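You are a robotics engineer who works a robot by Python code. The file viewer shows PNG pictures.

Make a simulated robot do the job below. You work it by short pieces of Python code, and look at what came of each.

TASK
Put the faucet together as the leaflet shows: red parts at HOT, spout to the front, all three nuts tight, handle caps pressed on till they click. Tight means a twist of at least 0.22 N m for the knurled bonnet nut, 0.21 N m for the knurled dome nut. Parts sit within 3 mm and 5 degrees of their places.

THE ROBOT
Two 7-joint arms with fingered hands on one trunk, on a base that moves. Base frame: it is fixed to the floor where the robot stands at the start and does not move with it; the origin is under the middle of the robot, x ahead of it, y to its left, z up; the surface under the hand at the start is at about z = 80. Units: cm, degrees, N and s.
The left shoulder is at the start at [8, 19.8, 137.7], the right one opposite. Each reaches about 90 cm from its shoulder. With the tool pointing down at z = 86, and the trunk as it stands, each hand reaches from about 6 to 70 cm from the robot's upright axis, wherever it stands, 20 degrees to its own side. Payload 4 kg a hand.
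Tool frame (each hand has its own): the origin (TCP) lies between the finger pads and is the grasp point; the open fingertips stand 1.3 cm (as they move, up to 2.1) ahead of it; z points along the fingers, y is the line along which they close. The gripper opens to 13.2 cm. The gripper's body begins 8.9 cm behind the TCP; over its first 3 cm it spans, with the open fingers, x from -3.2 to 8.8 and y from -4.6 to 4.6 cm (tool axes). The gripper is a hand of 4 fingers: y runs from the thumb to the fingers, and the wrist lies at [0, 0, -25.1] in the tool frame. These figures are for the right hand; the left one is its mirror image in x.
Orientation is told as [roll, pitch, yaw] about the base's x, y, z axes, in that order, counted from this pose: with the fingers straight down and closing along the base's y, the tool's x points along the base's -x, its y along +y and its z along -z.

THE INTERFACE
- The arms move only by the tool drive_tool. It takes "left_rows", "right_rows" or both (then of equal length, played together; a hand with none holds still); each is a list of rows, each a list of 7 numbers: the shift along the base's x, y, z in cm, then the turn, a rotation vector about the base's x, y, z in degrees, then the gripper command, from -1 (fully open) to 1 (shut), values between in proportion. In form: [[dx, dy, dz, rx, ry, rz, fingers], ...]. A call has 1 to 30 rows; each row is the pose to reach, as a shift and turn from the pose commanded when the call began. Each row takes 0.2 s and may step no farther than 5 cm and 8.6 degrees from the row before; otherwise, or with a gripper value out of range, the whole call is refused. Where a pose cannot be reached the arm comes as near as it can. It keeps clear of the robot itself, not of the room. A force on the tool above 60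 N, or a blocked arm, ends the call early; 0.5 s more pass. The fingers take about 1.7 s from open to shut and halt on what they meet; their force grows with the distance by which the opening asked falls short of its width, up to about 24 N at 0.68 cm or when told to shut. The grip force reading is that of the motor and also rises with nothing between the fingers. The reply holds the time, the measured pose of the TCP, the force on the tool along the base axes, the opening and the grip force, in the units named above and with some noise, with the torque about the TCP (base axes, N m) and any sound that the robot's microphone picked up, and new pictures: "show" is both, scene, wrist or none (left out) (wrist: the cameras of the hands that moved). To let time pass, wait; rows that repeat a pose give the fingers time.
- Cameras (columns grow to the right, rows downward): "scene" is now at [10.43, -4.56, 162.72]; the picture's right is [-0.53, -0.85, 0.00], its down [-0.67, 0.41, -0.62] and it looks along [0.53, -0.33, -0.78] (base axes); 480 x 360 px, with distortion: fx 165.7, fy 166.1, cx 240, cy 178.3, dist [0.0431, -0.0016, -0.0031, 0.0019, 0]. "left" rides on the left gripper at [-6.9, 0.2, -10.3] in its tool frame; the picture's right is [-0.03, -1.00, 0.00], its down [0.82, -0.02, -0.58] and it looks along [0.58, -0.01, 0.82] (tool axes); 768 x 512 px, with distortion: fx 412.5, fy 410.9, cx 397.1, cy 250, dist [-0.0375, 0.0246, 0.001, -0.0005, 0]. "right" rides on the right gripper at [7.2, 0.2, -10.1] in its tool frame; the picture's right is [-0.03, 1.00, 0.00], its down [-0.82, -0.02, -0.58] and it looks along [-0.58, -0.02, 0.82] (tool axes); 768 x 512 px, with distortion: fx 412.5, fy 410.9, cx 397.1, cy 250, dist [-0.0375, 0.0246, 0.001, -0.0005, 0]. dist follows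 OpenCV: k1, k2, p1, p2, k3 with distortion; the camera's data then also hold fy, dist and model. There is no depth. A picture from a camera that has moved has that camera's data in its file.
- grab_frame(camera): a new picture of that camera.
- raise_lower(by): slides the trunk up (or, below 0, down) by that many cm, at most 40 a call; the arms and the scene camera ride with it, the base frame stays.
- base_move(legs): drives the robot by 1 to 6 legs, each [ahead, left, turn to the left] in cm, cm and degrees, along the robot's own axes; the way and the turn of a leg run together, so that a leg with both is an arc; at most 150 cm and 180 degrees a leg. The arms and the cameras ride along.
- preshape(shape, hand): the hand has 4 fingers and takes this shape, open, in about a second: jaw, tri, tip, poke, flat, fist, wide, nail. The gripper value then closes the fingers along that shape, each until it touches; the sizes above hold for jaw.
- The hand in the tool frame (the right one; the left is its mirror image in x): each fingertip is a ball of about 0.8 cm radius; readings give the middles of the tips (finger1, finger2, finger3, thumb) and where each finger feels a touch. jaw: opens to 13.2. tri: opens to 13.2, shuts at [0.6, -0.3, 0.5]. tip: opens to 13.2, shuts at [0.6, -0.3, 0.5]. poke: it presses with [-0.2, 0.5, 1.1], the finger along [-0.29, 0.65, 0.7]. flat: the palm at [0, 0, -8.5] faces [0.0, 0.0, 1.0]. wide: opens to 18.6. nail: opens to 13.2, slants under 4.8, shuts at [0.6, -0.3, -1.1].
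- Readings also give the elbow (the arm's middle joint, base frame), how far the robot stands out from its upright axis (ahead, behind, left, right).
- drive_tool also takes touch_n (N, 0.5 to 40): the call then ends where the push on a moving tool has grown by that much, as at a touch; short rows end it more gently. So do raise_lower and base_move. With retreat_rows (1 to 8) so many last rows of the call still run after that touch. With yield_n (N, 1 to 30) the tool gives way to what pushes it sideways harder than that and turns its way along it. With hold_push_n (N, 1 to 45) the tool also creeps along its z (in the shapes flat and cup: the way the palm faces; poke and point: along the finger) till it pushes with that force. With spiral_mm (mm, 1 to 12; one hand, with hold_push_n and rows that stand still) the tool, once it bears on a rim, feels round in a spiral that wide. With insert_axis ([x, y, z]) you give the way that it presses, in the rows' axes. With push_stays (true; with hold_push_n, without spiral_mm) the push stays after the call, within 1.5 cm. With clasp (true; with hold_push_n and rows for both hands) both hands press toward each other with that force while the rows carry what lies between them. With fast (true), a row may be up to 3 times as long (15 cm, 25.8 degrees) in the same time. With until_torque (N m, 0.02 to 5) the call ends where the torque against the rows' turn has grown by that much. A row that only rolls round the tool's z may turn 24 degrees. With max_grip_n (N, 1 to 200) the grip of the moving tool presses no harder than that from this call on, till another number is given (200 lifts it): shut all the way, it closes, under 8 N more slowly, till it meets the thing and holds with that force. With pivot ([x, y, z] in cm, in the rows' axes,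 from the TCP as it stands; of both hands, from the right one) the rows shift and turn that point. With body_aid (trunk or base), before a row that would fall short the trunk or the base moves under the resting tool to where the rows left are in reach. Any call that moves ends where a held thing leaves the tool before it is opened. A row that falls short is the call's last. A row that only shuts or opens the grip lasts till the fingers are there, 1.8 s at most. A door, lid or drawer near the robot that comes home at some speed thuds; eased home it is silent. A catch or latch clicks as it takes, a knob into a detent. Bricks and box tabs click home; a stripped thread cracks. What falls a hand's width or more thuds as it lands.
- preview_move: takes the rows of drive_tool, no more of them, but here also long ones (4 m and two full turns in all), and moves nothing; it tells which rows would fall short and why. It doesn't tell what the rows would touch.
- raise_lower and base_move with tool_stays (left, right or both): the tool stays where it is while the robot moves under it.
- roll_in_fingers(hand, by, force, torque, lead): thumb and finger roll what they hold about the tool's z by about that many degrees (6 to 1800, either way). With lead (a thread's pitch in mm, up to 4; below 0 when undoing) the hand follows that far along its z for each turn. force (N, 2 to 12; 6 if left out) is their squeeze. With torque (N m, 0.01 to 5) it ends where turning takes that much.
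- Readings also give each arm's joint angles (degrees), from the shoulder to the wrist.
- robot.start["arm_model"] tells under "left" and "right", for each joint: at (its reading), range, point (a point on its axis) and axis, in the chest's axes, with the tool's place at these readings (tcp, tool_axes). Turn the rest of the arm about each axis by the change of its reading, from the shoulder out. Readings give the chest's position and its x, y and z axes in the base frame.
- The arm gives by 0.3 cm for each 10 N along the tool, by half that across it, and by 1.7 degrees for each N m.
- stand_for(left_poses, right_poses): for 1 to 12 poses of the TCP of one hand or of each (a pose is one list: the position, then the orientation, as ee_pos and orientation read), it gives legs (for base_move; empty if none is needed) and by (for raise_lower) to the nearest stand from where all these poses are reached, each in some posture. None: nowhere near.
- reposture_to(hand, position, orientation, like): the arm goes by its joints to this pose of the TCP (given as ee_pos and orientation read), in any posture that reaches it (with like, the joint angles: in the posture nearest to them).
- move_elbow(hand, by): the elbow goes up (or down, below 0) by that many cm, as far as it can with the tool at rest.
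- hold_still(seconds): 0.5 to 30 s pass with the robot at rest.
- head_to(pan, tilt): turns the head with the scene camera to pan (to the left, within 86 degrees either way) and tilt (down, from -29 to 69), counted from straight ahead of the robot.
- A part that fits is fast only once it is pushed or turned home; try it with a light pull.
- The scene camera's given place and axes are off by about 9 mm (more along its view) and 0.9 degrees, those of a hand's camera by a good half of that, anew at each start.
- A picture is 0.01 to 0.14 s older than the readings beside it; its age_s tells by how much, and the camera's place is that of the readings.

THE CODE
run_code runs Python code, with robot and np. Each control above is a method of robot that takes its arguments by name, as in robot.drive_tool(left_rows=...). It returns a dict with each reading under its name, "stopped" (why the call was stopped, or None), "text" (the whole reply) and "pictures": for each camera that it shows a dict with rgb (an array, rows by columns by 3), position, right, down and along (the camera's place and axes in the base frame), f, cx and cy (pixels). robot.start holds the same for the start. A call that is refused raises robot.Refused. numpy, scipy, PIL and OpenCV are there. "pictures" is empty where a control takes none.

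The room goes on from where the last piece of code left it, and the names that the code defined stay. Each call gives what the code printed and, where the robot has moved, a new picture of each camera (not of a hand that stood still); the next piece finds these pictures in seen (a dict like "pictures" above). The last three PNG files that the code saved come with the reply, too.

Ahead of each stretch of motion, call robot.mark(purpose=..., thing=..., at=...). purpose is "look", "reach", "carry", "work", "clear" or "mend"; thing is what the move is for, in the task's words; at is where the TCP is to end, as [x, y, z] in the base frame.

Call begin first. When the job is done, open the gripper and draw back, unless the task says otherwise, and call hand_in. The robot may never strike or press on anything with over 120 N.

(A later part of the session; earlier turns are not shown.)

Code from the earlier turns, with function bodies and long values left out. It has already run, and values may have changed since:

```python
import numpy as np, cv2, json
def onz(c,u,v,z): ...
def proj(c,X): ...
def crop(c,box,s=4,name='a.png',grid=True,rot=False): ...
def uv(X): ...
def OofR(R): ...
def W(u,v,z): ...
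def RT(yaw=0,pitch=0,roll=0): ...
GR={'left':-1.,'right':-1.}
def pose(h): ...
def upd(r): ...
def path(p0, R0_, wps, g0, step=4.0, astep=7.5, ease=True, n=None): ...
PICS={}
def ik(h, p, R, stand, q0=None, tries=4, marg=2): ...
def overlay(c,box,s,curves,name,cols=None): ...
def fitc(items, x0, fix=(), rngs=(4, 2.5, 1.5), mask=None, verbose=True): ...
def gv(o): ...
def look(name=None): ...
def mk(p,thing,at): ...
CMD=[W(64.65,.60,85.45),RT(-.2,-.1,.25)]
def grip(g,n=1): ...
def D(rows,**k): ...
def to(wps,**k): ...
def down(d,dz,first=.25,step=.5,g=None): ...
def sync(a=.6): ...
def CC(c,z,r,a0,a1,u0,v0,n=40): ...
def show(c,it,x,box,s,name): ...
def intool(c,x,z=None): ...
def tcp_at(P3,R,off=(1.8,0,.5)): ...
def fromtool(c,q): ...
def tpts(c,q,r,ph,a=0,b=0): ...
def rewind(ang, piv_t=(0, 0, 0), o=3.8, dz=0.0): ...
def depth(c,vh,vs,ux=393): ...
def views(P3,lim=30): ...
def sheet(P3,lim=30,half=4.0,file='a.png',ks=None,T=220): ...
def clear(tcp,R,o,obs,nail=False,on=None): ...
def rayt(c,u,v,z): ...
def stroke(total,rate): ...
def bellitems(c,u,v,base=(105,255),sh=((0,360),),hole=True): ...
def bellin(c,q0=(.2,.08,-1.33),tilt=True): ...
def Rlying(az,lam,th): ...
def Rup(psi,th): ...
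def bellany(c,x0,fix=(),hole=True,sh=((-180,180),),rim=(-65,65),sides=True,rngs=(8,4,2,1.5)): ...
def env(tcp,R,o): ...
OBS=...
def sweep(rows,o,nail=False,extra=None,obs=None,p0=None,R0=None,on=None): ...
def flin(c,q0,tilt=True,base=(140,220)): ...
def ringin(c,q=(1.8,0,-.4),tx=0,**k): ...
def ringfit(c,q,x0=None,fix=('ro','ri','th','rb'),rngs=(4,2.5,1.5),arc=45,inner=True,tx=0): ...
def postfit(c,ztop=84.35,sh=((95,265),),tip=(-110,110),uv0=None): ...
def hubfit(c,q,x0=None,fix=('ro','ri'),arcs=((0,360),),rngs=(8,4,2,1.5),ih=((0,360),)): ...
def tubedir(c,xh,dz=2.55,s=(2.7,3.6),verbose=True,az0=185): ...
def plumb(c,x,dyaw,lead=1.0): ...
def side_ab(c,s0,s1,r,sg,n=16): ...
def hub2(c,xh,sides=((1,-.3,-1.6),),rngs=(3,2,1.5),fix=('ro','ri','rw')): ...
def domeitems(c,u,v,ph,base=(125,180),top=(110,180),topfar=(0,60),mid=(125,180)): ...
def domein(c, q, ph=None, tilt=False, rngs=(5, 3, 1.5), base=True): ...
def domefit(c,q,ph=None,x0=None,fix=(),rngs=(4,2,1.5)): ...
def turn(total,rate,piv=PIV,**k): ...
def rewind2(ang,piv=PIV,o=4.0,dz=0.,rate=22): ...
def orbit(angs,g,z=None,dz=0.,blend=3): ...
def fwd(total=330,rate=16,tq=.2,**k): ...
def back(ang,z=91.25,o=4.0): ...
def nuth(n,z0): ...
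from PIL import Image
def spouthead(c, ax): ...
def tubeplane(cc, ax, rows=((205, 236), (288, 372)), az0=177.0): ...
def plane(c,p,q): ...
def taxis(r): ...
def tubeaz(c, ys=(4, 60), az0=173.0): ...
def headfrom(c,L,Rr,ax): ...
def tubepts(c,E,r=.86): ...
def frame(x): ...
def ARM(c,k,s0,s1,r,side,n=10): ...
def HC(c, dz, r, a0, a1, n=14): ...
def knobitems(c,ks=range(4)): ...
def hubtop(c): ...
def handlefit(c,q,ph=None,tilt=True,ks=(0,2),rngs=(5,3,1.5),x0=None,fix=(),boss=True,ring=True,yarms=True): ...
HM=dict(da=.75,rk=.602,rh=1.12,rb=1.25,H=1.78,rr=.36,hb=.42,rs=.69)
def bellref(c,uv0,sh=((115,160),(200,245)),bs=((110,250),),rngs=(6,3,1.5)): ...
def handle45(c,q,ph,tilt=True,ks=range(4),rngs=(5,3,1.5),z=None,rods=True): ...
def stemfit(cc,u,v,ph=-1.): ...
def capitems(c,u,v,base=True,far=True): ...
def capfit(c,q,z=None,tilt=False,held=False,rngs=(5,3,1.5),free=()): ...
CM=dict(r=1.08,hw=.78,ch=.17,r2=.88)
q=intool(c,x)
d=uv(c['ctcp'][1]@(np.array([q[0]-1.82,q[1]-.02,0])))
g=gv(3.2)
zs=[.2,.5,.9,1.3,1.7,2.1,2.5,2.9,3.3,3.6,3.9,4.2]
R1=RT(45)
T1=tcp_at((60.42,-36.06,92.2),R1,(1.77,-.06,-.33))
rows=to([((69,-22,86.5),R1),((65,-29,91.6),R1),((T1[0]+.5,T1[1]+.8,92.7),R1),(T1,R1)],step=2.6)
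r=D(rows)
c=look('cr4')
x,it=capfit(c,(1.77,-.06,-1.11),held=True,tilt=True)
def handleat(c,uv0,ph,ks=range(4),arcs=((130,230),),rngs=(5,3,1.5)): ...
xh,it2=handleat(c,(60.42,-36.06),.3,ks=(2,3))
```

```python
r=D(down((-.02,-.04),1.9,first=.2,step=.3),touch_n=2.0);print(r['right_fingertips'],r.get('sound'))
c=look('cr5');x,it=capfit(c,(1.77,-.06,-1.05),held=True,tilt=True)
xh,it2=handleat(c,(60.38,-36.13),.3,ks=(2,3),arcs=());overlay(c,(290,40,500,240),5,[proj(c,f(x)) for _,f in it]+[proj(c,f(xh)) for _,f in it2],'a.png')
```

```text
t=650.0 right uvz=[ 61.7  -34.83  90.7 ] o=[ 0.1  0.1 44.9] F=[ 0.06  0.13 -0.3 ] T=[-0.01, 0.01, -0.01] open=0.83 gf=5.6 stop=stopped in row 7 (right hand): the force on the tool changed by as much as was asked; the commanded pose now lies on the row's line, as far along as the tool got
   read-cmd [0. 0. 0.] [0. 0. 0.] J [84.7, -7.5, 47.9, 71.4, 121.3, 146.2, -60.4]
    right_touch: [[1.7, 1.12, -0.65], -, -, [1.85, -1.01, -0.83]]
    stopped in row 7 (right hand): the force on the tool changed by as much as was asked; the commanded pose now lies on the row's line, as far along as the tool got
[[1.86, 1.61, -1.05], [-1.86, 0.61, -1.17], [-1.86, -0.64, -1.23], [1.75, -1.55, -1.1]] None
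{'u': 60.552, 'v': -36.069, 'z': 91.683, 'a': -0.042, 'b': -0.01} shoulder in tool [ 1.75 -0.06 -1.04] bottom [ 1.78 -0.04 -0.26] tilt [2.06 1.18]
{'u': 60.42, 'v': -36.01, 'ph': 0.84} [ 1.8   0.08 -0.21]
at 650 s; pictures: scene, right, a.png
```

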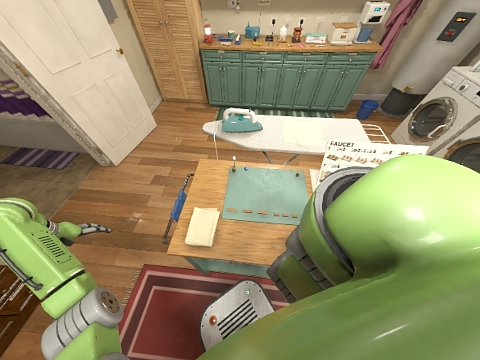

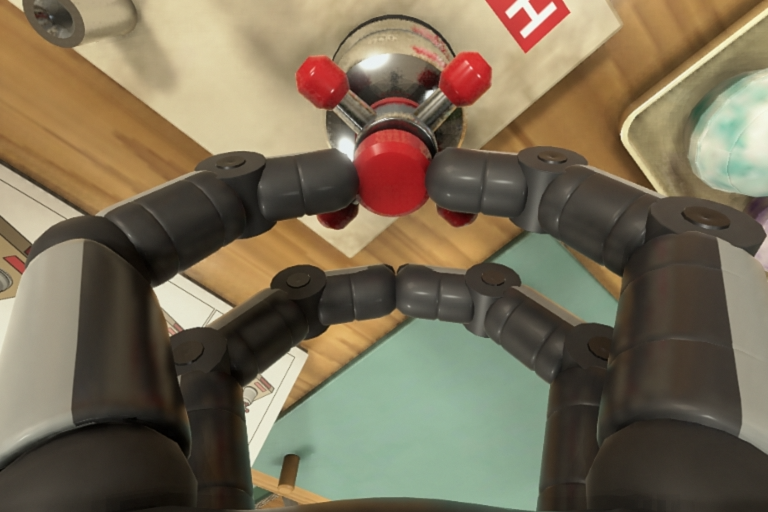

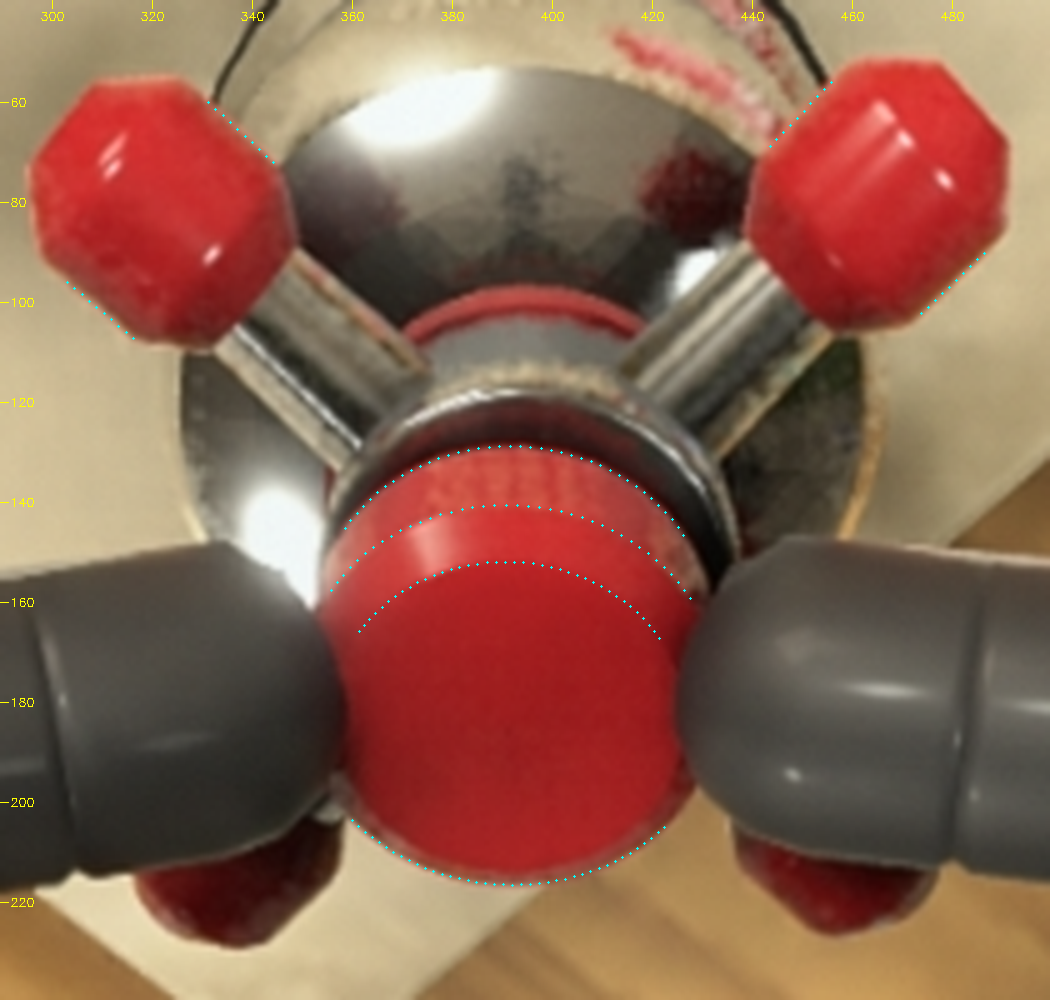

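```python
mk('work','red handle cap',CMD[0]-[0,0,.4])
rows=[[*map(float,W(-.11,.07,0)),0,0,0,1.]]*6
r=D(rows,hold_push_n=2.0);print(r['right_fingertips'],r.get('sound'))
c=look('cr6');x,it=capfit(c,(1.77,-.06,-1.05),held=True,tilt=True)
xh,it2=handleat(c,(60.38,-36.1),.3,ks=(2,3),arcs=());overlay(c,(290,40,500,240),5,[proj(c,f(x)) for _,f in it]+[proj(c,f(xh)) for _,f in it2],'a.png')
```

```text
t=651.3 right uvz=[ 61.57 -34.83  90.27] o=[ 0.   0.2 45. ] F=[-0.6  -1.28  1.3 ] T=[-0.04, -0.02, 0.01] open=0.84 gf=5.4 stop=None
   read-cmd [0. 0. 0.] [0. 0. 0.] J [84.8, -7.7, 47.4, 71.9, 121.8, 145.6, -60.0]
    right_touch: [[1.78, 1.14, -0.8], -, -, [1.76, -1.09, -0.7]]
    heard: snap
[[1.86, 1.61, -1.05], [-1.86, 0.61, -1.17], [-1.86, -0.64, -1.23], [1.75, -1.55, -1.1]] None
{'u': 60.408, 'v': -35.963, 'z': 91.34, 'a': -0.006, 'b': 0.003} shoulder in tool [ 1.76 -0.05 -1.03] bottom [ 1.76 -0.05 -0.25] tilt [0.04 0.22]
{'u': 60.38, 'v': -35.97, 'ph': 2.36} [ 1.78 -0.04 -0.54]
at 651 s; pictures: scene, right, a.png
```

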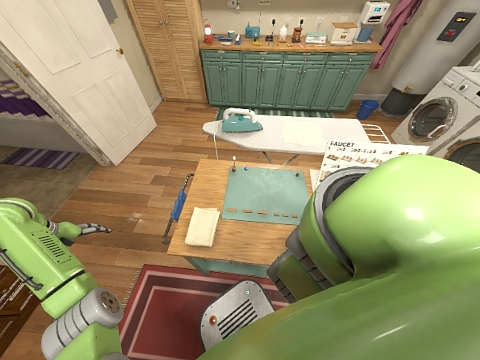

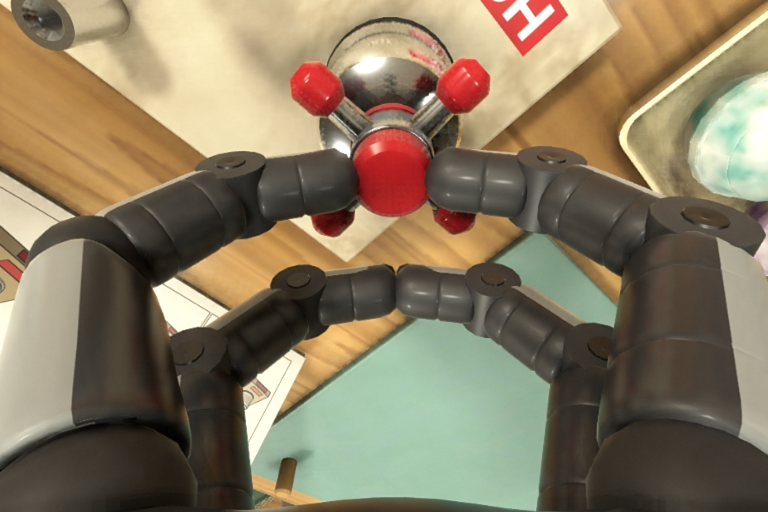

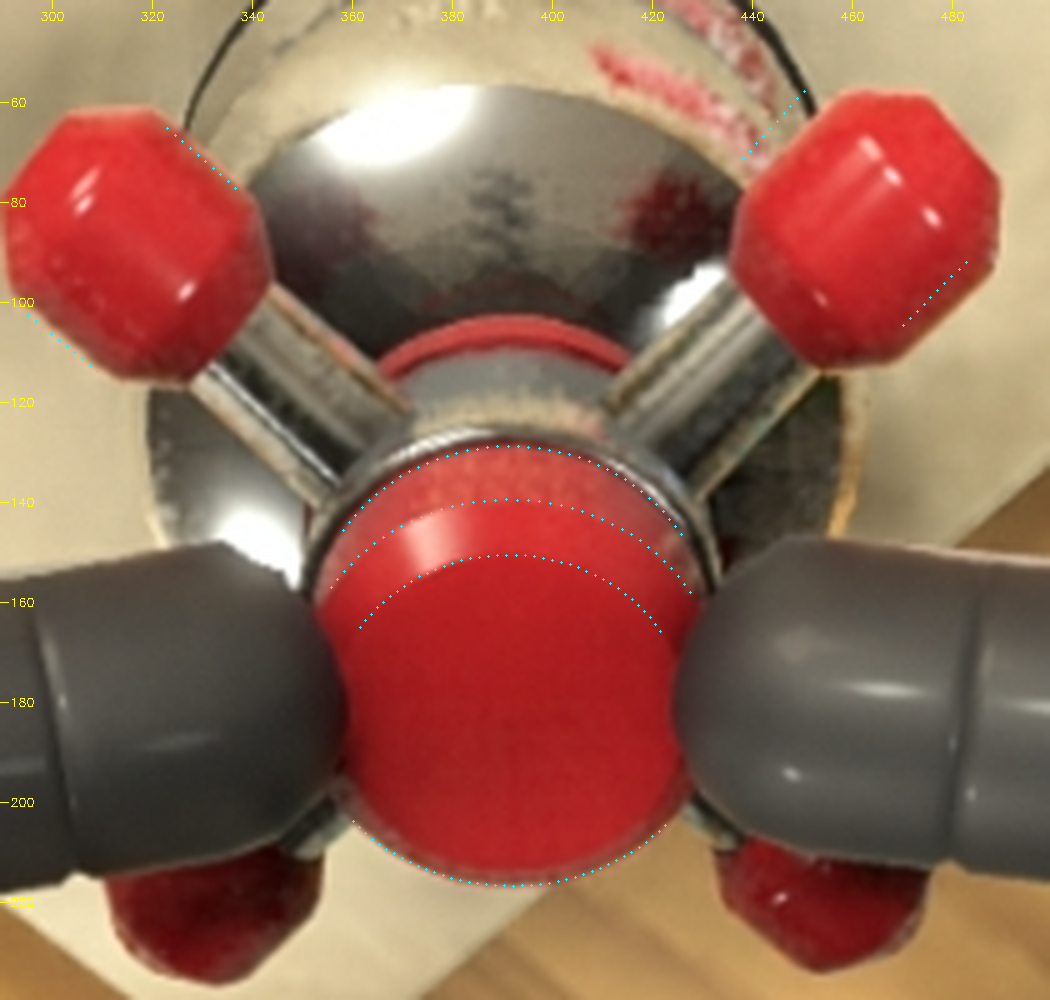

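```python
print([k for k in r if 'heard' in k or 'sound' in k])
r=D(grip(1,6),hold_push_n=8,max_grip_n=8);print(r['right_fingertips'])
c=look('cr7');x,it=capfit(c,(1.77,-.06,-1.1),held=True,tilt=True)
xh,it2=handleat(c,(60.38,-36.05),.3,ks=(2,3),arcs=());crop(c,(290,40,500,240),5,'a.png')
```

```text
['heard']
t=652.7 right uvz=[ 61.44 -34.82  90.08] o=[-0.1  0.3 44.9] F=[-1.14 -0.09  7.  ] T=[-0.06, 0.09, 0.0] open=0.84 gf=7.5 stop=None
   read-cmd [0. 0. 0.] [0. 0. 0.] J [84.7, -7.4, 46.8, 72.1, 122.1, 144.9, -59.3]
    right_touch: [[1.67, 1.03, -0.59], -, -, [1.73, -1.11, -0.61]]
[[1.86, 1.61, -1.05], [-1.86, 0.61, -1.17], [-1.86, -0.64, -1.23], [1.77, -1.59, -1.22]]
{'u': 60.296, 'v': -35.986, 'z': 91.107, 'a': 0.009, 'b': -0.015} shoulder in tool [ 1.76 -0.   -1.06] bottom [ 1.76 -0.01 -0.28] tilt [-0.11 -0.78]
{'u': 60.1, 'v': -35.8, 'ph': 4.86} [ 1.76  0.27 -0.81]
at 653 s; pictures: scene, a.png
```

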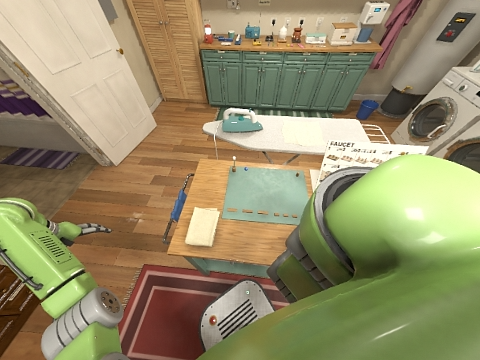

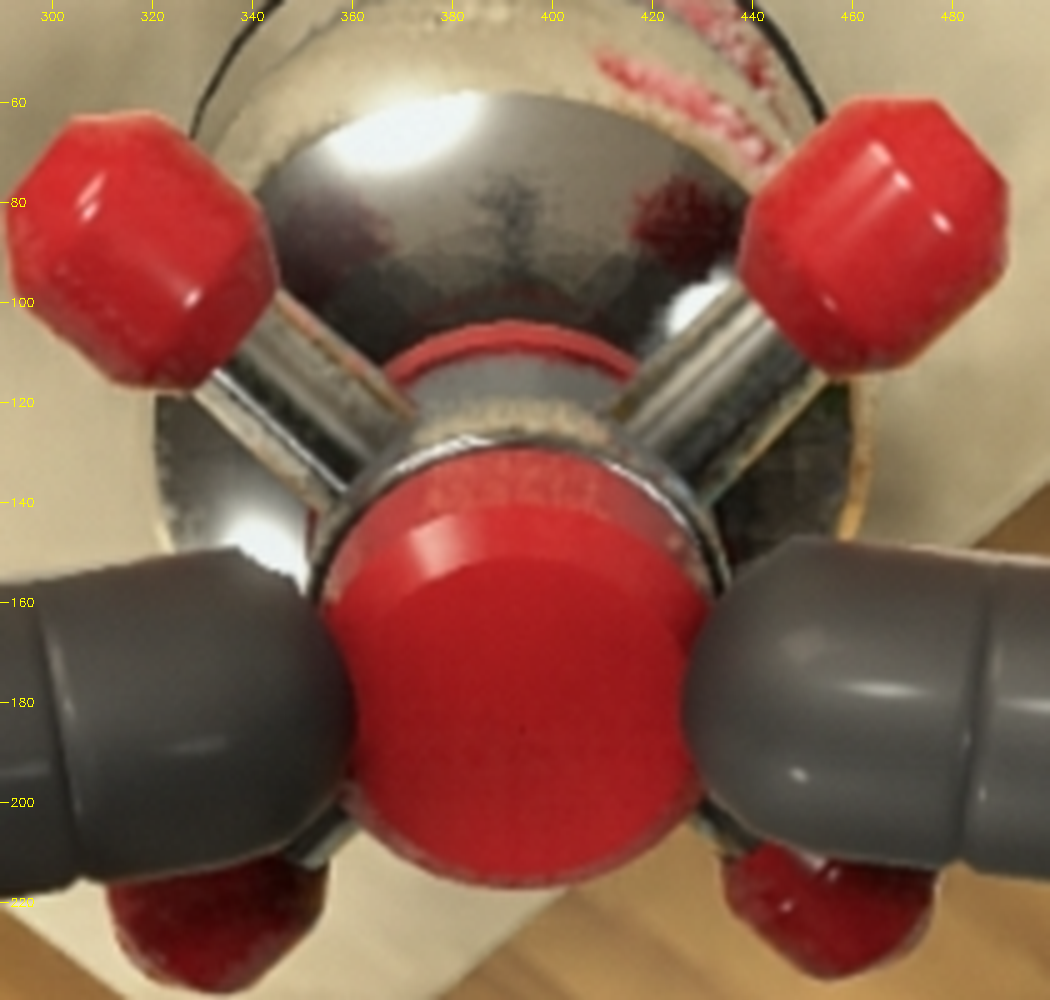

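```python
r=D([[0,0,z,0,0,0,1.] for z in (.2,.38,.5,.5,.5)],touch_n=11);print(r['right_fingertips'])
c=look('cr8');x,it=capfit(c,(1.77,-.06,-1.05),held=True,tilt=True)
ims=[np.array(Image.fromarray(PICS[n]['rgb']).crop((340,45,450,165)).resize((660,720),Image.LANCZOS)) for n in ('cr7','cr8')];Image.fromarray(np.hstack(ims)).save('a.png')
```

```text
t=653.9 right uvz=[ 61.56 -34.84  90.26] o=[ 0.1  0.  45. ] F=[ 0.84 -0.55 -1.1 ] T=[-0.02, -0.05, 0.0] open=0.76 gf=8.0 stop=None
   read-cmd [ 0.12 -0.02 -0.32] [ 0.2 -0.3  0.1] J [84.8, -7.7, 47.5, 71.8, 121.7, 145.7, -60.1]
    right_touch: [[1.72, 1.09, -0.6], -, -, [1.75, -1.12, -0.5]]
[[1.86, 1.61, -1.05], [-1.86, 0.61, -1.17], [-1.86, -0.64, -1.23], [1.8, -1.53, -1.16]]
{'u': 60.419, 'v': -36.092, 'z': 91.207, 'a': -0.012, 'b': -0.001} shoulder in tool [ 1.76 -0.05 -0.99] bottom [ 1.76 -0.05 -0.21] tilt [0.41 0.4 ]
at 654 s; pictures: scene, a.png
```

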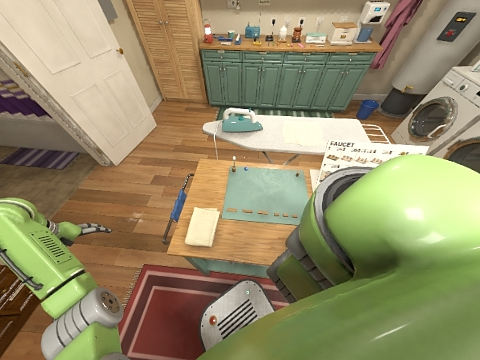

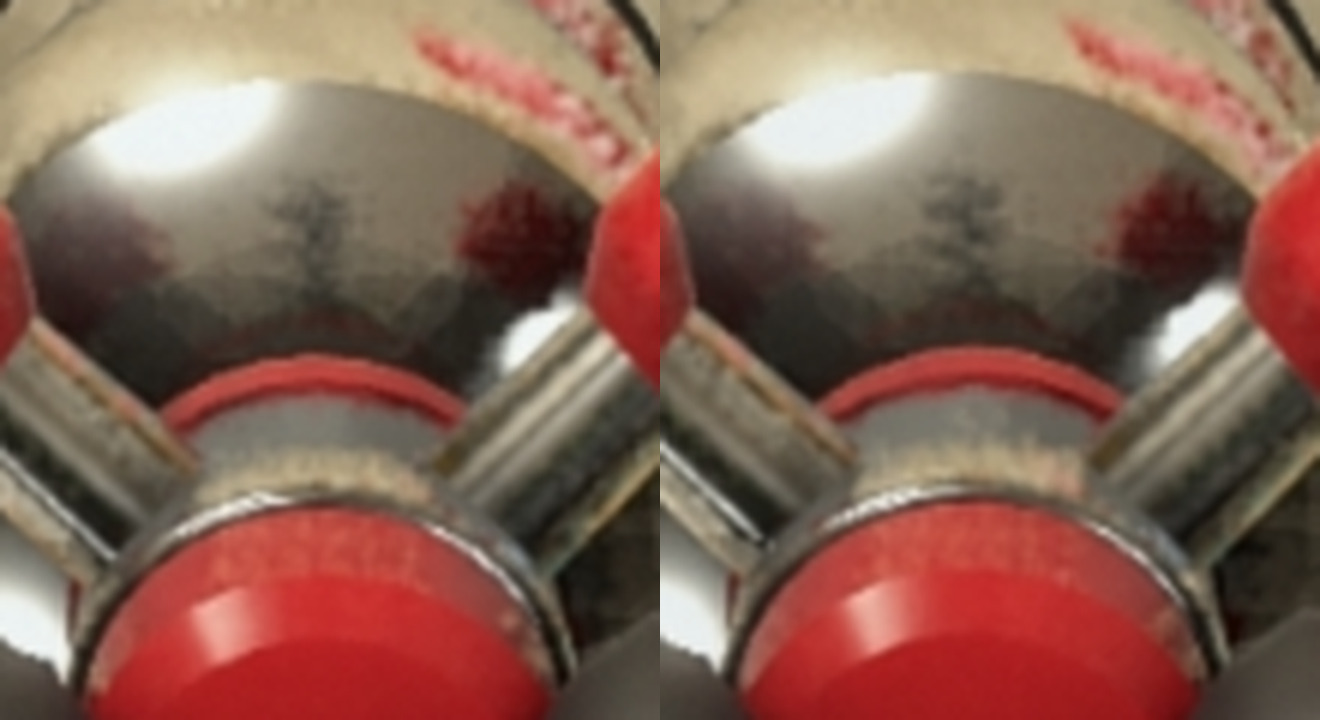

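```python
r=D([[0,0,z,0,0,0,1.] for z in (.12,.22,.22,.22)],touch_n=4);print(r['right_fingertips'])
c=look('cr9');x,it=capfit(c,(1.77,-.06,-1.0),held=True,tilt=True)
ims=[np.array(Image.fromarray(PICS[n]['rgb']).crop((340,45,450,165)).resize((660,720),Image.LANCZOS)) for n in ('cr8','cr9')];Image.fromarray(np.hstack(ims)).save('a.png')
for n in ('cr6','cr7','cr8','cr9'):
    a=PICS[n]['rgb'][50:150,386:398].astype(float).mean(1);gr=np.abs(np.diff(a,axis=0)).sum(1)
    def pk(lo,hi): w=gr[lo-50:hi-50]**2;return round((w*(np.arange(lo,hi)+.5)).sum()/w.sum(),2)
    print(n,'bell edge',pk(52,62),'ring',pk(99,107),'cap foot',pk(127,133))
```

```text
t=654.9 right uvz=[ 61.48 -34.72  90.47] o=[ 0.1  0.  45. ] F=[-0.05 -0.44 -1.2 ] T=[0.02, 0.0, 0.0] open=0.76 gf=8.6 stop=None
   read-cmd [ 0.05  0.1  -0.33] [ 0.2 -0.3  0.1] J [84.8, -7.8, 47.9, 71.7, 121.4, 146.1, -60.4]
    right_touch: [[1.76, 1.1, -0.61], -, -, [1.77, -1.13, -0.63]]
[[1.86, 1.61, -1.05], [-1.86, 0.61, -1.17], [-1.86, -0.64, -1.23], [1.8, -1.53, -1.16]]
{'u': 60.327, 'v': -36.058, 'z': 91.41, 'a': -0.014, 'b': 0.001} shoulder in tool [ 1.76 -0.05 -0.98] bottom [ 1.77 -0.04 -0.2 ] tilt [0.48 0.49]
cr6 bell edge 56.64 ring 103.15 cap foot 128.59
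cr7 bell edge 57.6 ring 103.97 cap foot 129.12
cr8 bell edge 56.54 ring 103.11 cap foot 128.37
cr9 bell edge 55.83 ring 103.09 cap foot 128.37
at 655 s; pictures: scene, a.png
```

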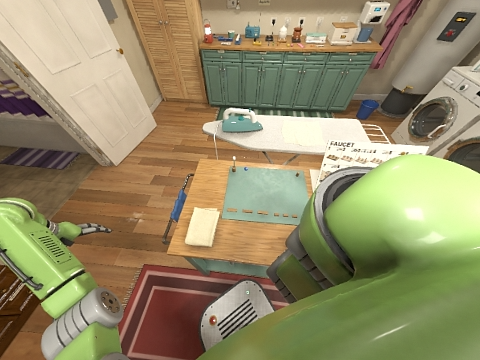

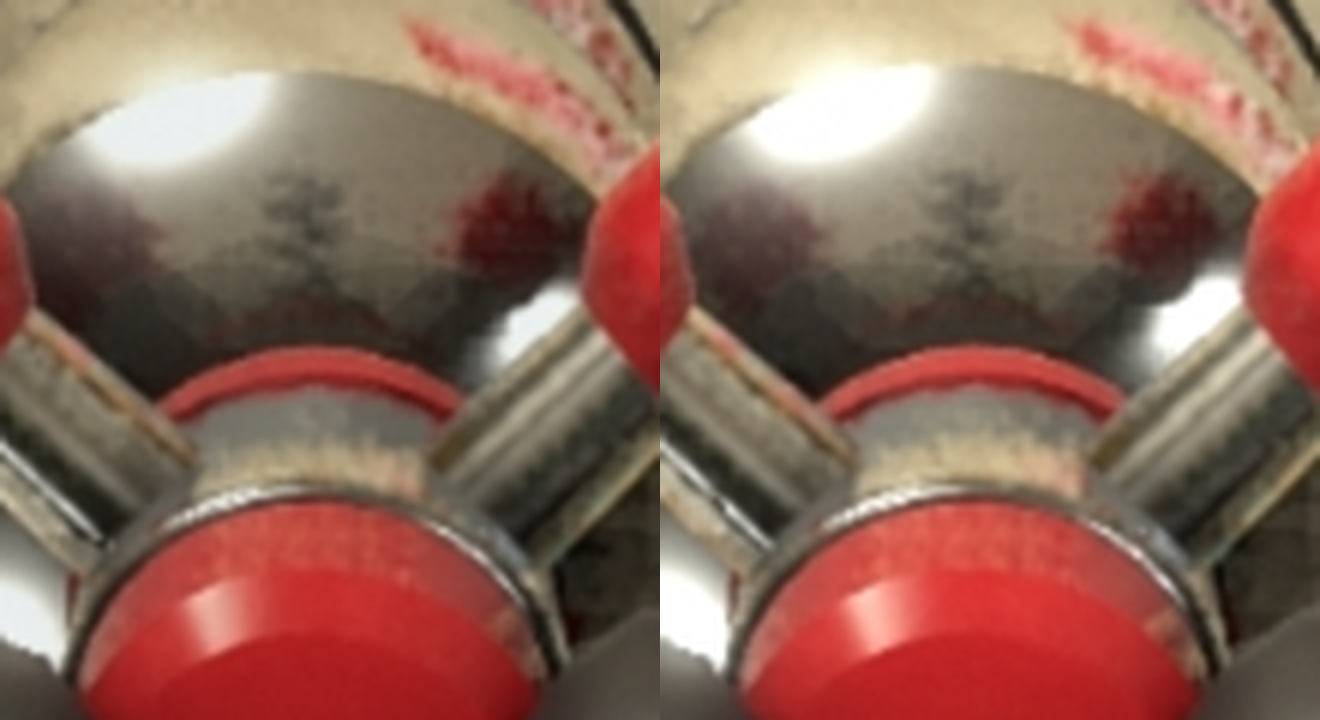

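```python
r=D([[0,0,-z,0,0,0,1.] for z in (.15,.3,.42,.5)],touch_n=3);sync(1)
c=look('cr10');a=c['rgb'][50:150,386:398].astype(float).mean(1);gr=np.abs(np.diff(a,axis=0)).sum(1);print('bell edge',pk(52,62),'ring',pk(99,107),'cap foot',pk(127,133))
OBS['hr']=(60.4,-36.05,1.25,91.6)
BC=np.array([93.58,11.72]);R1=RT(150);T1=tcp_at((BC[0],BC[1],92.0),R1,(1.8,0,0));print(T1,np.hypot(T1[0]-33.3,T1[1]+4.9));g=gv(3.2)
p0=CMD[0].copy();rows=[[0,0,0,0,0,0,g],[0,0,.9,0,0,0,g]];GR['right']=g
more=path(p0+[0,0,.9],CMD[1],[(W(62.3,-34,92.6),RT(46),g),(W(70,-22,92),RT(72),g),(W(80,-6,91),RT(110),g),(W(*T1),R1,g)],g,step=4.2,astep=8)
rows+=[[*map(float,np.array(m[:3])+[0,0,.9]),*m[3:]] for m in more]
print(len(rows),robot.preview_move(right_rows=rows)['text']);print(sweep(rows,3.2,nail=True,obs={**OBS,'cork':(91.58,19.01,1.15,84.3)}))
for ch in (126,124.5,123):
    print(ch,ik('right',W(T1[0],T1[1],80.3),R1,(14.64,5.77,38.1,ch),q0=[20,30,10,40,140,120,-80])[0])
```

```text
t=656.4 right uvz=[ 61.54 -34.74  90.41] o=[ 0.1  0.1 45. ] F=[ 0.2  -0.25  0.3 ] T=[-0.01, 0.01, 0.02] open=0.76 gf=8.0 stop=stopped in row 4 (right hand): the force on the tool changed by as much as was asked; the commanded pose now lies on the row's line, as far along as the tool got
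   read-cmd [0. 0. 0.] [0. 0. 0.] J [84.8, -7.7, 47.4, 71.8, 121.7, 145.6, -60.0]
    right_touch: [[1.67, 1.08, -0.44], -, -, [1.87, -1.08, -0.54]]
    stopped in row 4 (right hand): the force on the tool changed by as much as was asked; the commanded pose now lies on the row's line, as far along as the tool got
bell edge 56.59 ring 103.15 cap foot 128.37
[92.02 12.62 92.  ] 61.27906950317985
18 every row is in reach
right fingertips at the last pose, as now bent (base frame): [[90.8, -21.7, 92.9], [89.2, -18.3, 93.0], [90.1, -17.6, 93.0], [93.2, -19.7, 92.9]]
{'knob': (0.3, 17), 'hr': (0.21, 0)}
126 0.14793038815536896
124.5 1.0649965151725618
123 1.3009325774238143
at 656 s; pictures: scene
```

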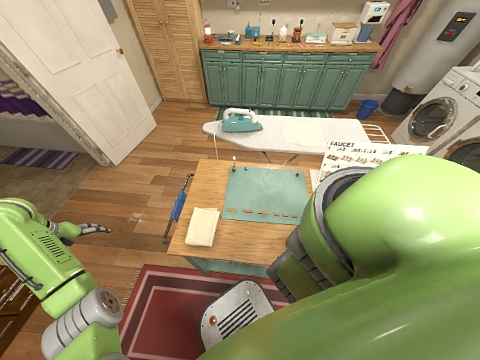

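```python
GR['right']=1.
ROBS={'knob':(91.65,18.75,.85,93),'cork':(91.58,19.01,1.15,84.3)}
for px in (1.8,-1.8):
  for yaw in (15,45,75,90,105,120,135):
    Rr=RT(yaw);T=tcp_at((BC[0],BC[1],80.5),Rr,(px,0,0))
    cl=sweep([[0,0,z,0,0,0,0] for z in (0,2,4,6,8)],3.2,nail=True,obs=ROBS,p0=W(*T),R0=Rr)
    errs=[round(float(ik('right',W(T[0],T[1],80.3),Rr,(14.64,5.77,38.1,ch),q0=[20,50,0,30,150,110,76-yaw],tries=6)[0]),2) for ch in (126,123,120,117)]
    print(px,yaw,round(np.hypot(T[0]-33.3,T[1]+4.9),1),{k:v[0] for k,v in cl.items() if k!='floor'},errs)
Rr=RT(105);T=tcp_at((BC[0],BC[1],80.4),Rr,(1.8,0,0))
s=robot.stand_for(right_poses=[[*map(float,W(*T)),*map(float,OofR(Rr))]]);print(s['text'])
```

```text
1.8 15 64.3 {'knob': -0.69, 'cork': -0.33} [2.03, 1.48, 1.02, 0.65]
1.8 45 64.1 {'knob': -1.65, 'cork': -1.05} [1.89, 1.34, 0.88, 0.51]
1.8 75 63.5 {'knob': 0.47, 'cork': 0.87} [1.49, 0.94, 0.48, 0.11]
1.8 90 63.0 {'knob': 1.41, 'cork': 1.74} [1.22, 0.67, 0.22, 0.0]
1.8 105 62.6 {'knob': 1.44} [0.94, 0.39, 0.0, 0.0]
1.8 120 62.1 {'knob': 1.46, 'cork': 1.78} [0.65, 0.1, 0.0, 0.0]
1.8 135 61.7 {'knob': 0.52, 'cork': 0.92} [0.38, 0.0, 0.0, 0.0]
-1.8 15 60.7 {'knob': -0.69, 'cork': -0.33} [0.0, 0.0, 0.0, 0.0]
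-1.8 45 61.0 {'knob': 1.58, 'cork': 1.56} [0.0, 0.0, 0.0, 0.0]
-1.8 75 61.6 {} [0.37, 0.0, 0.0, 0.0]
-1.8 90 62.1 {} [0.64, 0.09, 0.0, 0.0]
-1.8 105 62.5 {} [0.93, 0.38, 0.0, 0.0]
-1.8 120 63.0 {} [1.21, 0.66, 0.2, 0.0]
-1.8 135 63.4 {} [1.48, 0.93, 0.47, 0.1]
legs: [[0.0, 0.0, 30.0]]
by: -30.0
at 656 s; pictures: scene
```

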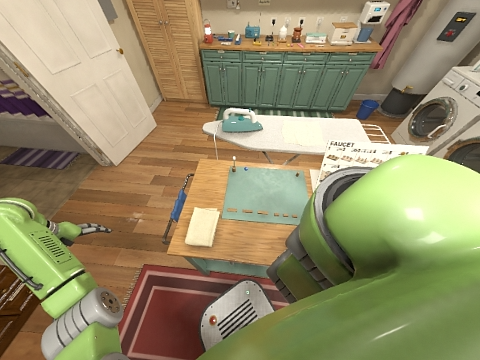

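```python
R1=RT(54);T1=tcp_at((BC[0],BC[1],94.0),R1,(-1.8,0,0));print(T1,np.hypot(T1[0]-33.3,T1[1]+4.9));g=gv(3.2)
print(sweep([[0,0,z,0,0,0,0] for z in (0,2,4,6,8)],3.2,nail=True,obs=ROBS,p0=W(T1[0],T1[1],80.5),R0=R1),[round(float(ik('right',W(T1[0],T1[1],80.3),R1,(14.64,5.77,38.1,ch),q0=[20,50,0,30,150,110,22],tries=6)[0]),2) for ch in (127,126,125,124)])
p0=CMD[0].copy();rows=[[0,0,0,0,0,0,g],[0,0,.9,0,0,0,g]];GR['right']=g
more=path(p0+[0,0,.9],CMD[1],[(W(62,-34.3,92.6),RT(45),g),(W(70,-22,91.5),RT(47),g),(W(80,-6,91.5),RT(50),g),(W(*T1),R1,g)],g,step=4.2,astep=8)
rows+=[[*map(float,np.array(m[:3])+[0,0,.9]),*m[3:]] for m in more]
print(len(rows),robot.preview_move(right_rows=rows)['text']);print(sweep(rows,3.2,nail=True,obs={**OBS,**ROBS}))
mk('reach','blue handle cap',W(T1[0],T1[1],80.6))
r=D(rows)
c=look('cb1');crop(c,(250,0,560,260),3,'a.png');print(r['chest position'] if 'chest position' in r else [l for l in r['text'].split('\n') if 'chest p' in l])
```

```text
[92.52 10.26 94.  ] 61.13250848086534
{'knob': (2.47, 0), 'cork': (2.44, 0), 'floor': (-0.07, 0)} [0.27, 0.06, 0.0, 0.0]
17 every row is in reach
right fingertips at the last pose, as now bent (base frame): [[88.1, -21.4, 94.9], [91.6, -20.2, 95.0], [92.3, -21.2, 95.0], [89.9, -24.0, 94.9]]
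{'hr': (0.21, 0)}
t=661.4 right uvz=[92.47 10.23 93.74] o=[ 0.1 -0.2 54. ] F=[ 0.77 -0.36 -0.7 ] T=[0.03, 0.01, -0.02] open=3.18 gf=0.0 stop=None
   read-cmd [-0.05 -0.04 -0.26] [ 0.1 -0.2  0. ] J [23.7, 55.1, 3.5, 37.4, 140.6, 117.8, 10.7]
[16.34, 0.42, 134.86]
at 661 s; pictures: scene, right, a.png
```

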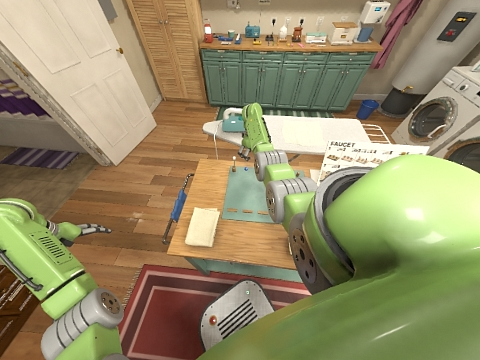

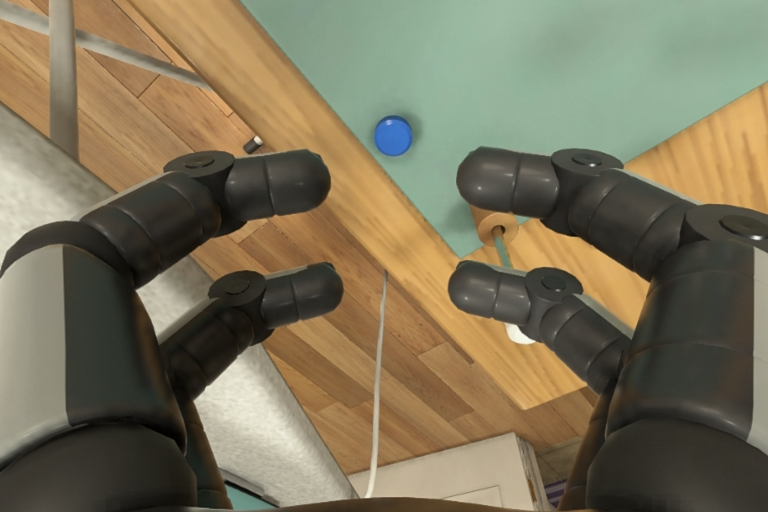

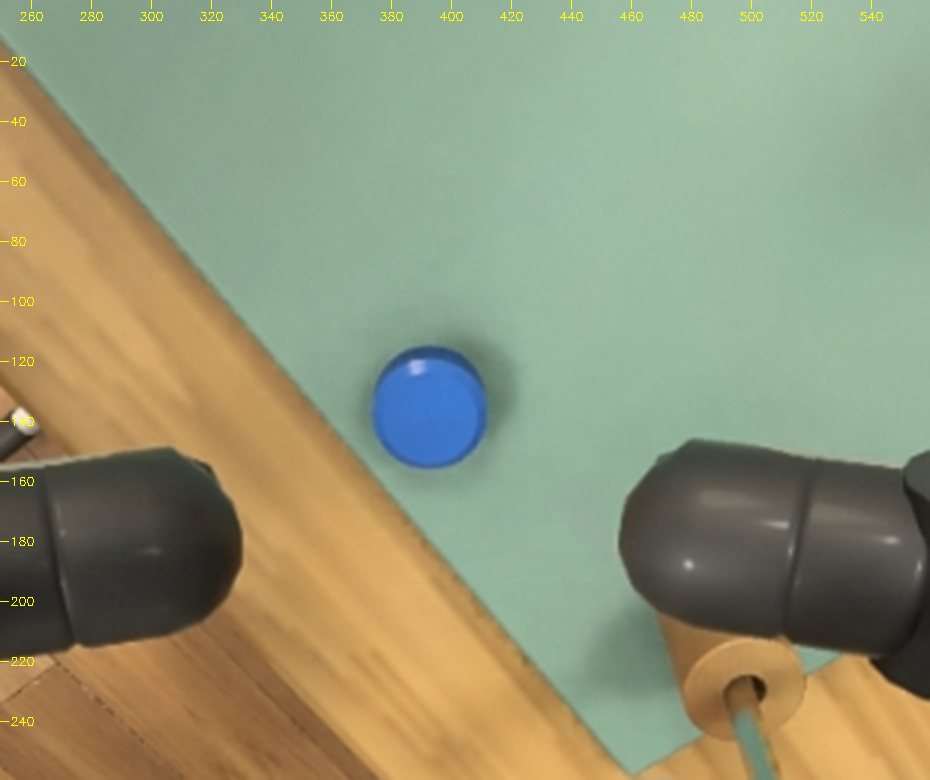

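```python
x,it=capfit(c,rayt(c,392.5,137.5,c['ctcp'][0][2]-81.66),z=81.66,rngs=(4,2,1.5))
print('cork top',uv(onz(c,498,229.5,84.3)),rayt(c,498,229.5,c['ctcp'][0][2]-84.3),'knob',uv(onz(c,521,330,92.6)),rayt(c,521,330,c['ctcp'][0][2]-92.6))
crop(c,(450,195,570,360),6,'a.png')
```

```text
{'u': 93.839, 'v': 11.869, 'z': 81.66} shoulder in tool [-1.89 -0.12 12.21] bottom [-1.89 -0.12 12.99] tilt [0.23 0.03]
cork top [91.66 19.19 84.3 ] [-6.53  5.94  9.56] knob [92.09 18.45 92.6 ] [-6.2   5.15  1.26]
at 661 s; pictures: a.png
```

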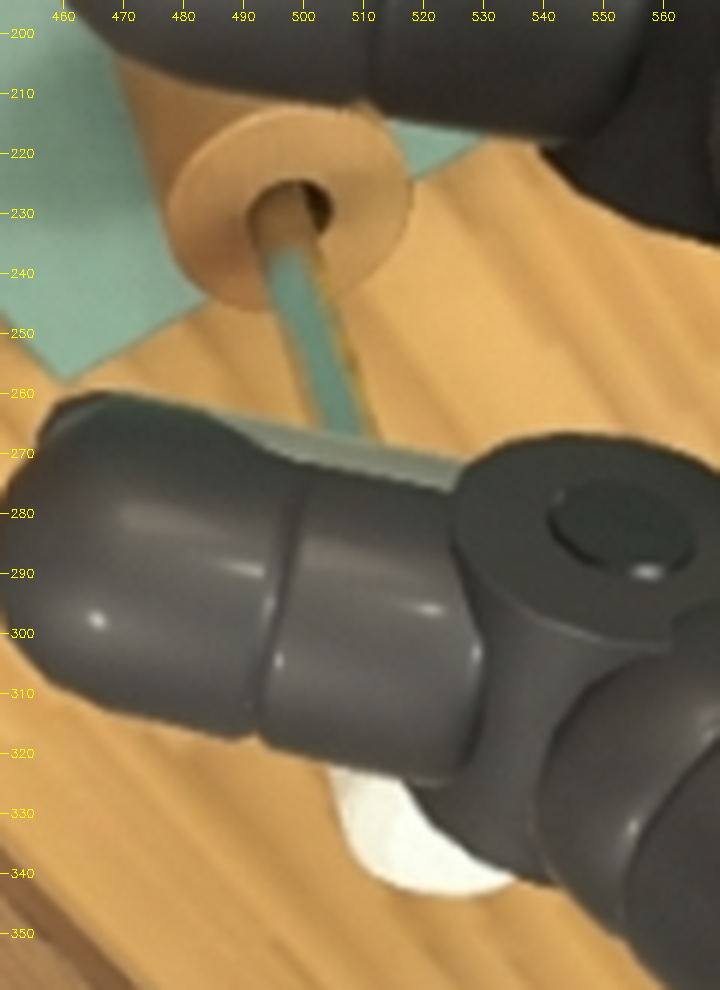

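```python
r=upd(robot.raise_lower(by=-10.5));sync(1);print(r['stopped'],uv(pose('right')[0]),r['chest position'],r['right_joint angles'],r['right_wrist_force'],r['left_ee_pos'])
c=look('cb2');q=(-1.89,-.12,c['ctcp'][0][2]-81.66);x,it=capfit(c,q,z=81.66,rngs=(7,3,1.5));show(c,it,x,(320,180,470,300),6,'a.png')
```

```text
None [92.56 10.25 83.39] [16.18, 0.39, 124.43] [23.8, 55.9, 1.9, 38.2, 140.7, 117.6, 10.8] [-0.3, -0.4, 0.4] [56.67, 48.08, 86.35]
{'u': 93.804, 'v': 11.773, 'z': 81.66} shoulder in tool [-1.93 -0.05  1.86] bottom [-1.92 -0.05  2.64] tilt [0.26 0.01]
at 663 s; pictures: scene, right, left, a.png
```

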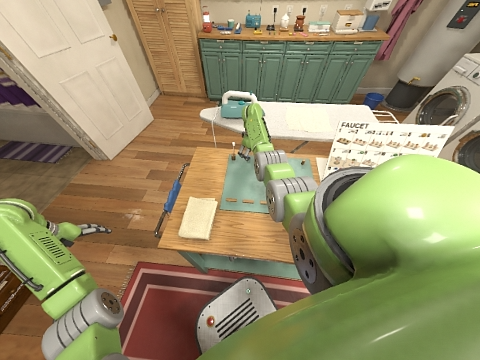

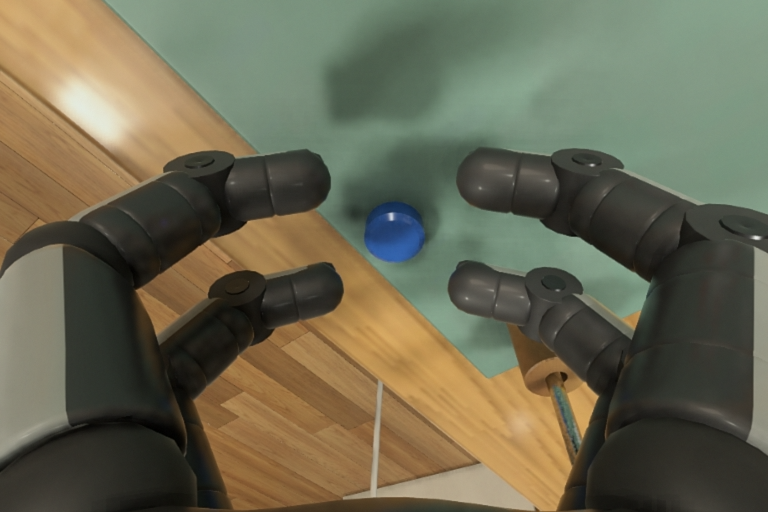

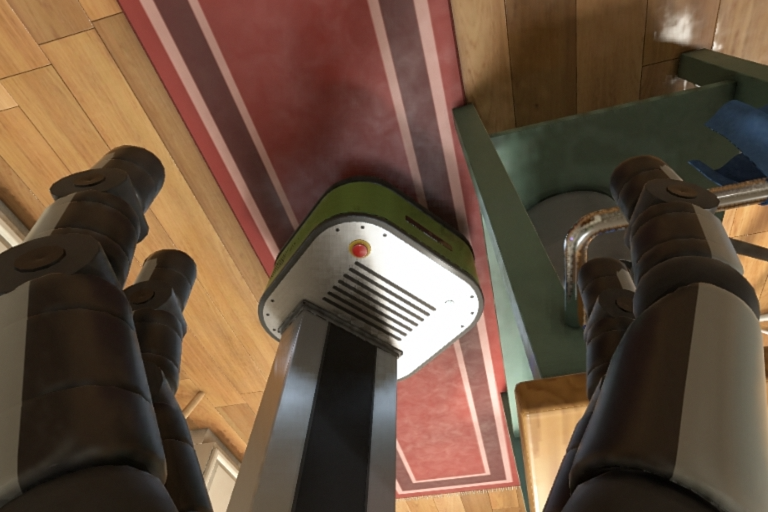

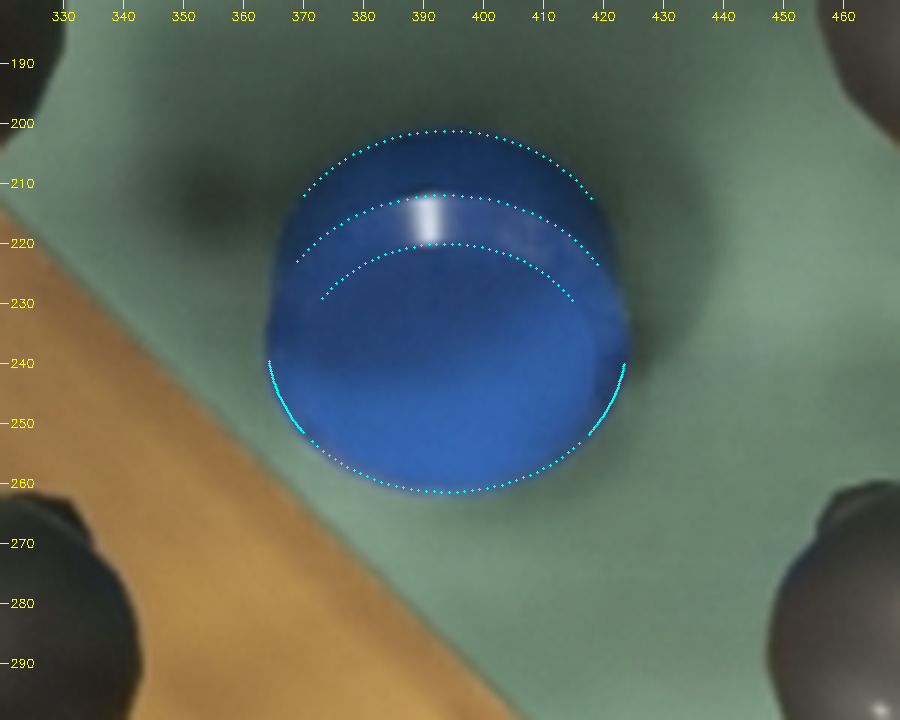

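```python
print('mat edge',uv(onz(c,320,212,80.88)),uv(onz(c,405,299,80.88)))
q=intool(c,x);d=uv(c['ctcp'][1]@(np.array([q[0]+1.84,q[1]-.0,0])));print(d)
rows=[[*map(float,W(d[0],d[1],-z)),0,0,0,g] for z in (.3,.8,1.3,1.8,2.2,2.55,2.85,3.1,3.3)]
print(robot.preview_move(right_rows=rows)['text'])
r=D(rows,touch_n=2.5);print(r['right_fingertips'])
c=look('cb3');x,it=capfit(c,(-1.84,0,c['ctcp'][0][2]-81.66),z=81.66,rngs=(6,3,1.5));show(c,it,x,(310,220,480,340),6,'a.png')
```

```text
mat edge [95.61  9.6  80.88] [95.67 15.03 80.88]
[0.09 0.04 0.  ]
every row is in reach
right fingertips at the last pose, as now bent (base frame): [[87.8, -20.7, 81.2], [90.7, -18.7, 81.1], [93.4, -22.7, 81.1], [90.5, -24.7, 81.2]]
t=665.4 right uvz=[92.57 10.21 80.52] o=[ 0.  -0.3 54. ] F=[ 0.07  0.98 -0.5 ] T=[0.0, 0.03, -0.03] open=3.18 gf=0.1 stop=stopped in row 9 (right hand): the force on the tool changed by as much as was asked; the commanded pose now lies on the row's line, as far along as the tool got
   read-cmd [0. 0. 0.] [0. 0. 0.] J [23.7, 58.3, -2.4, 34.6, 144.9, 109.7, 14.9]
    stopped in row 9 (right hand): the force on the tool changed by as much as was asked; the commanded pose now lies on the row's line, as far along as the tool got
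[[1.82, 2.44, -1.12], [-1.88, 2.44, -0.96], [-1.81, -2.44, -0.97], [1.83, -2.37, -1.1]]
{'u': 93.918, 'v': 11.879, 'z': 81.66} shoulder in tool [-1.87 -0.06 -1.02] bottom [-1.87 -0.06 -0.24] tilt [0.35 0.05]
at 665 s; pictures: scene, right, a.png
```

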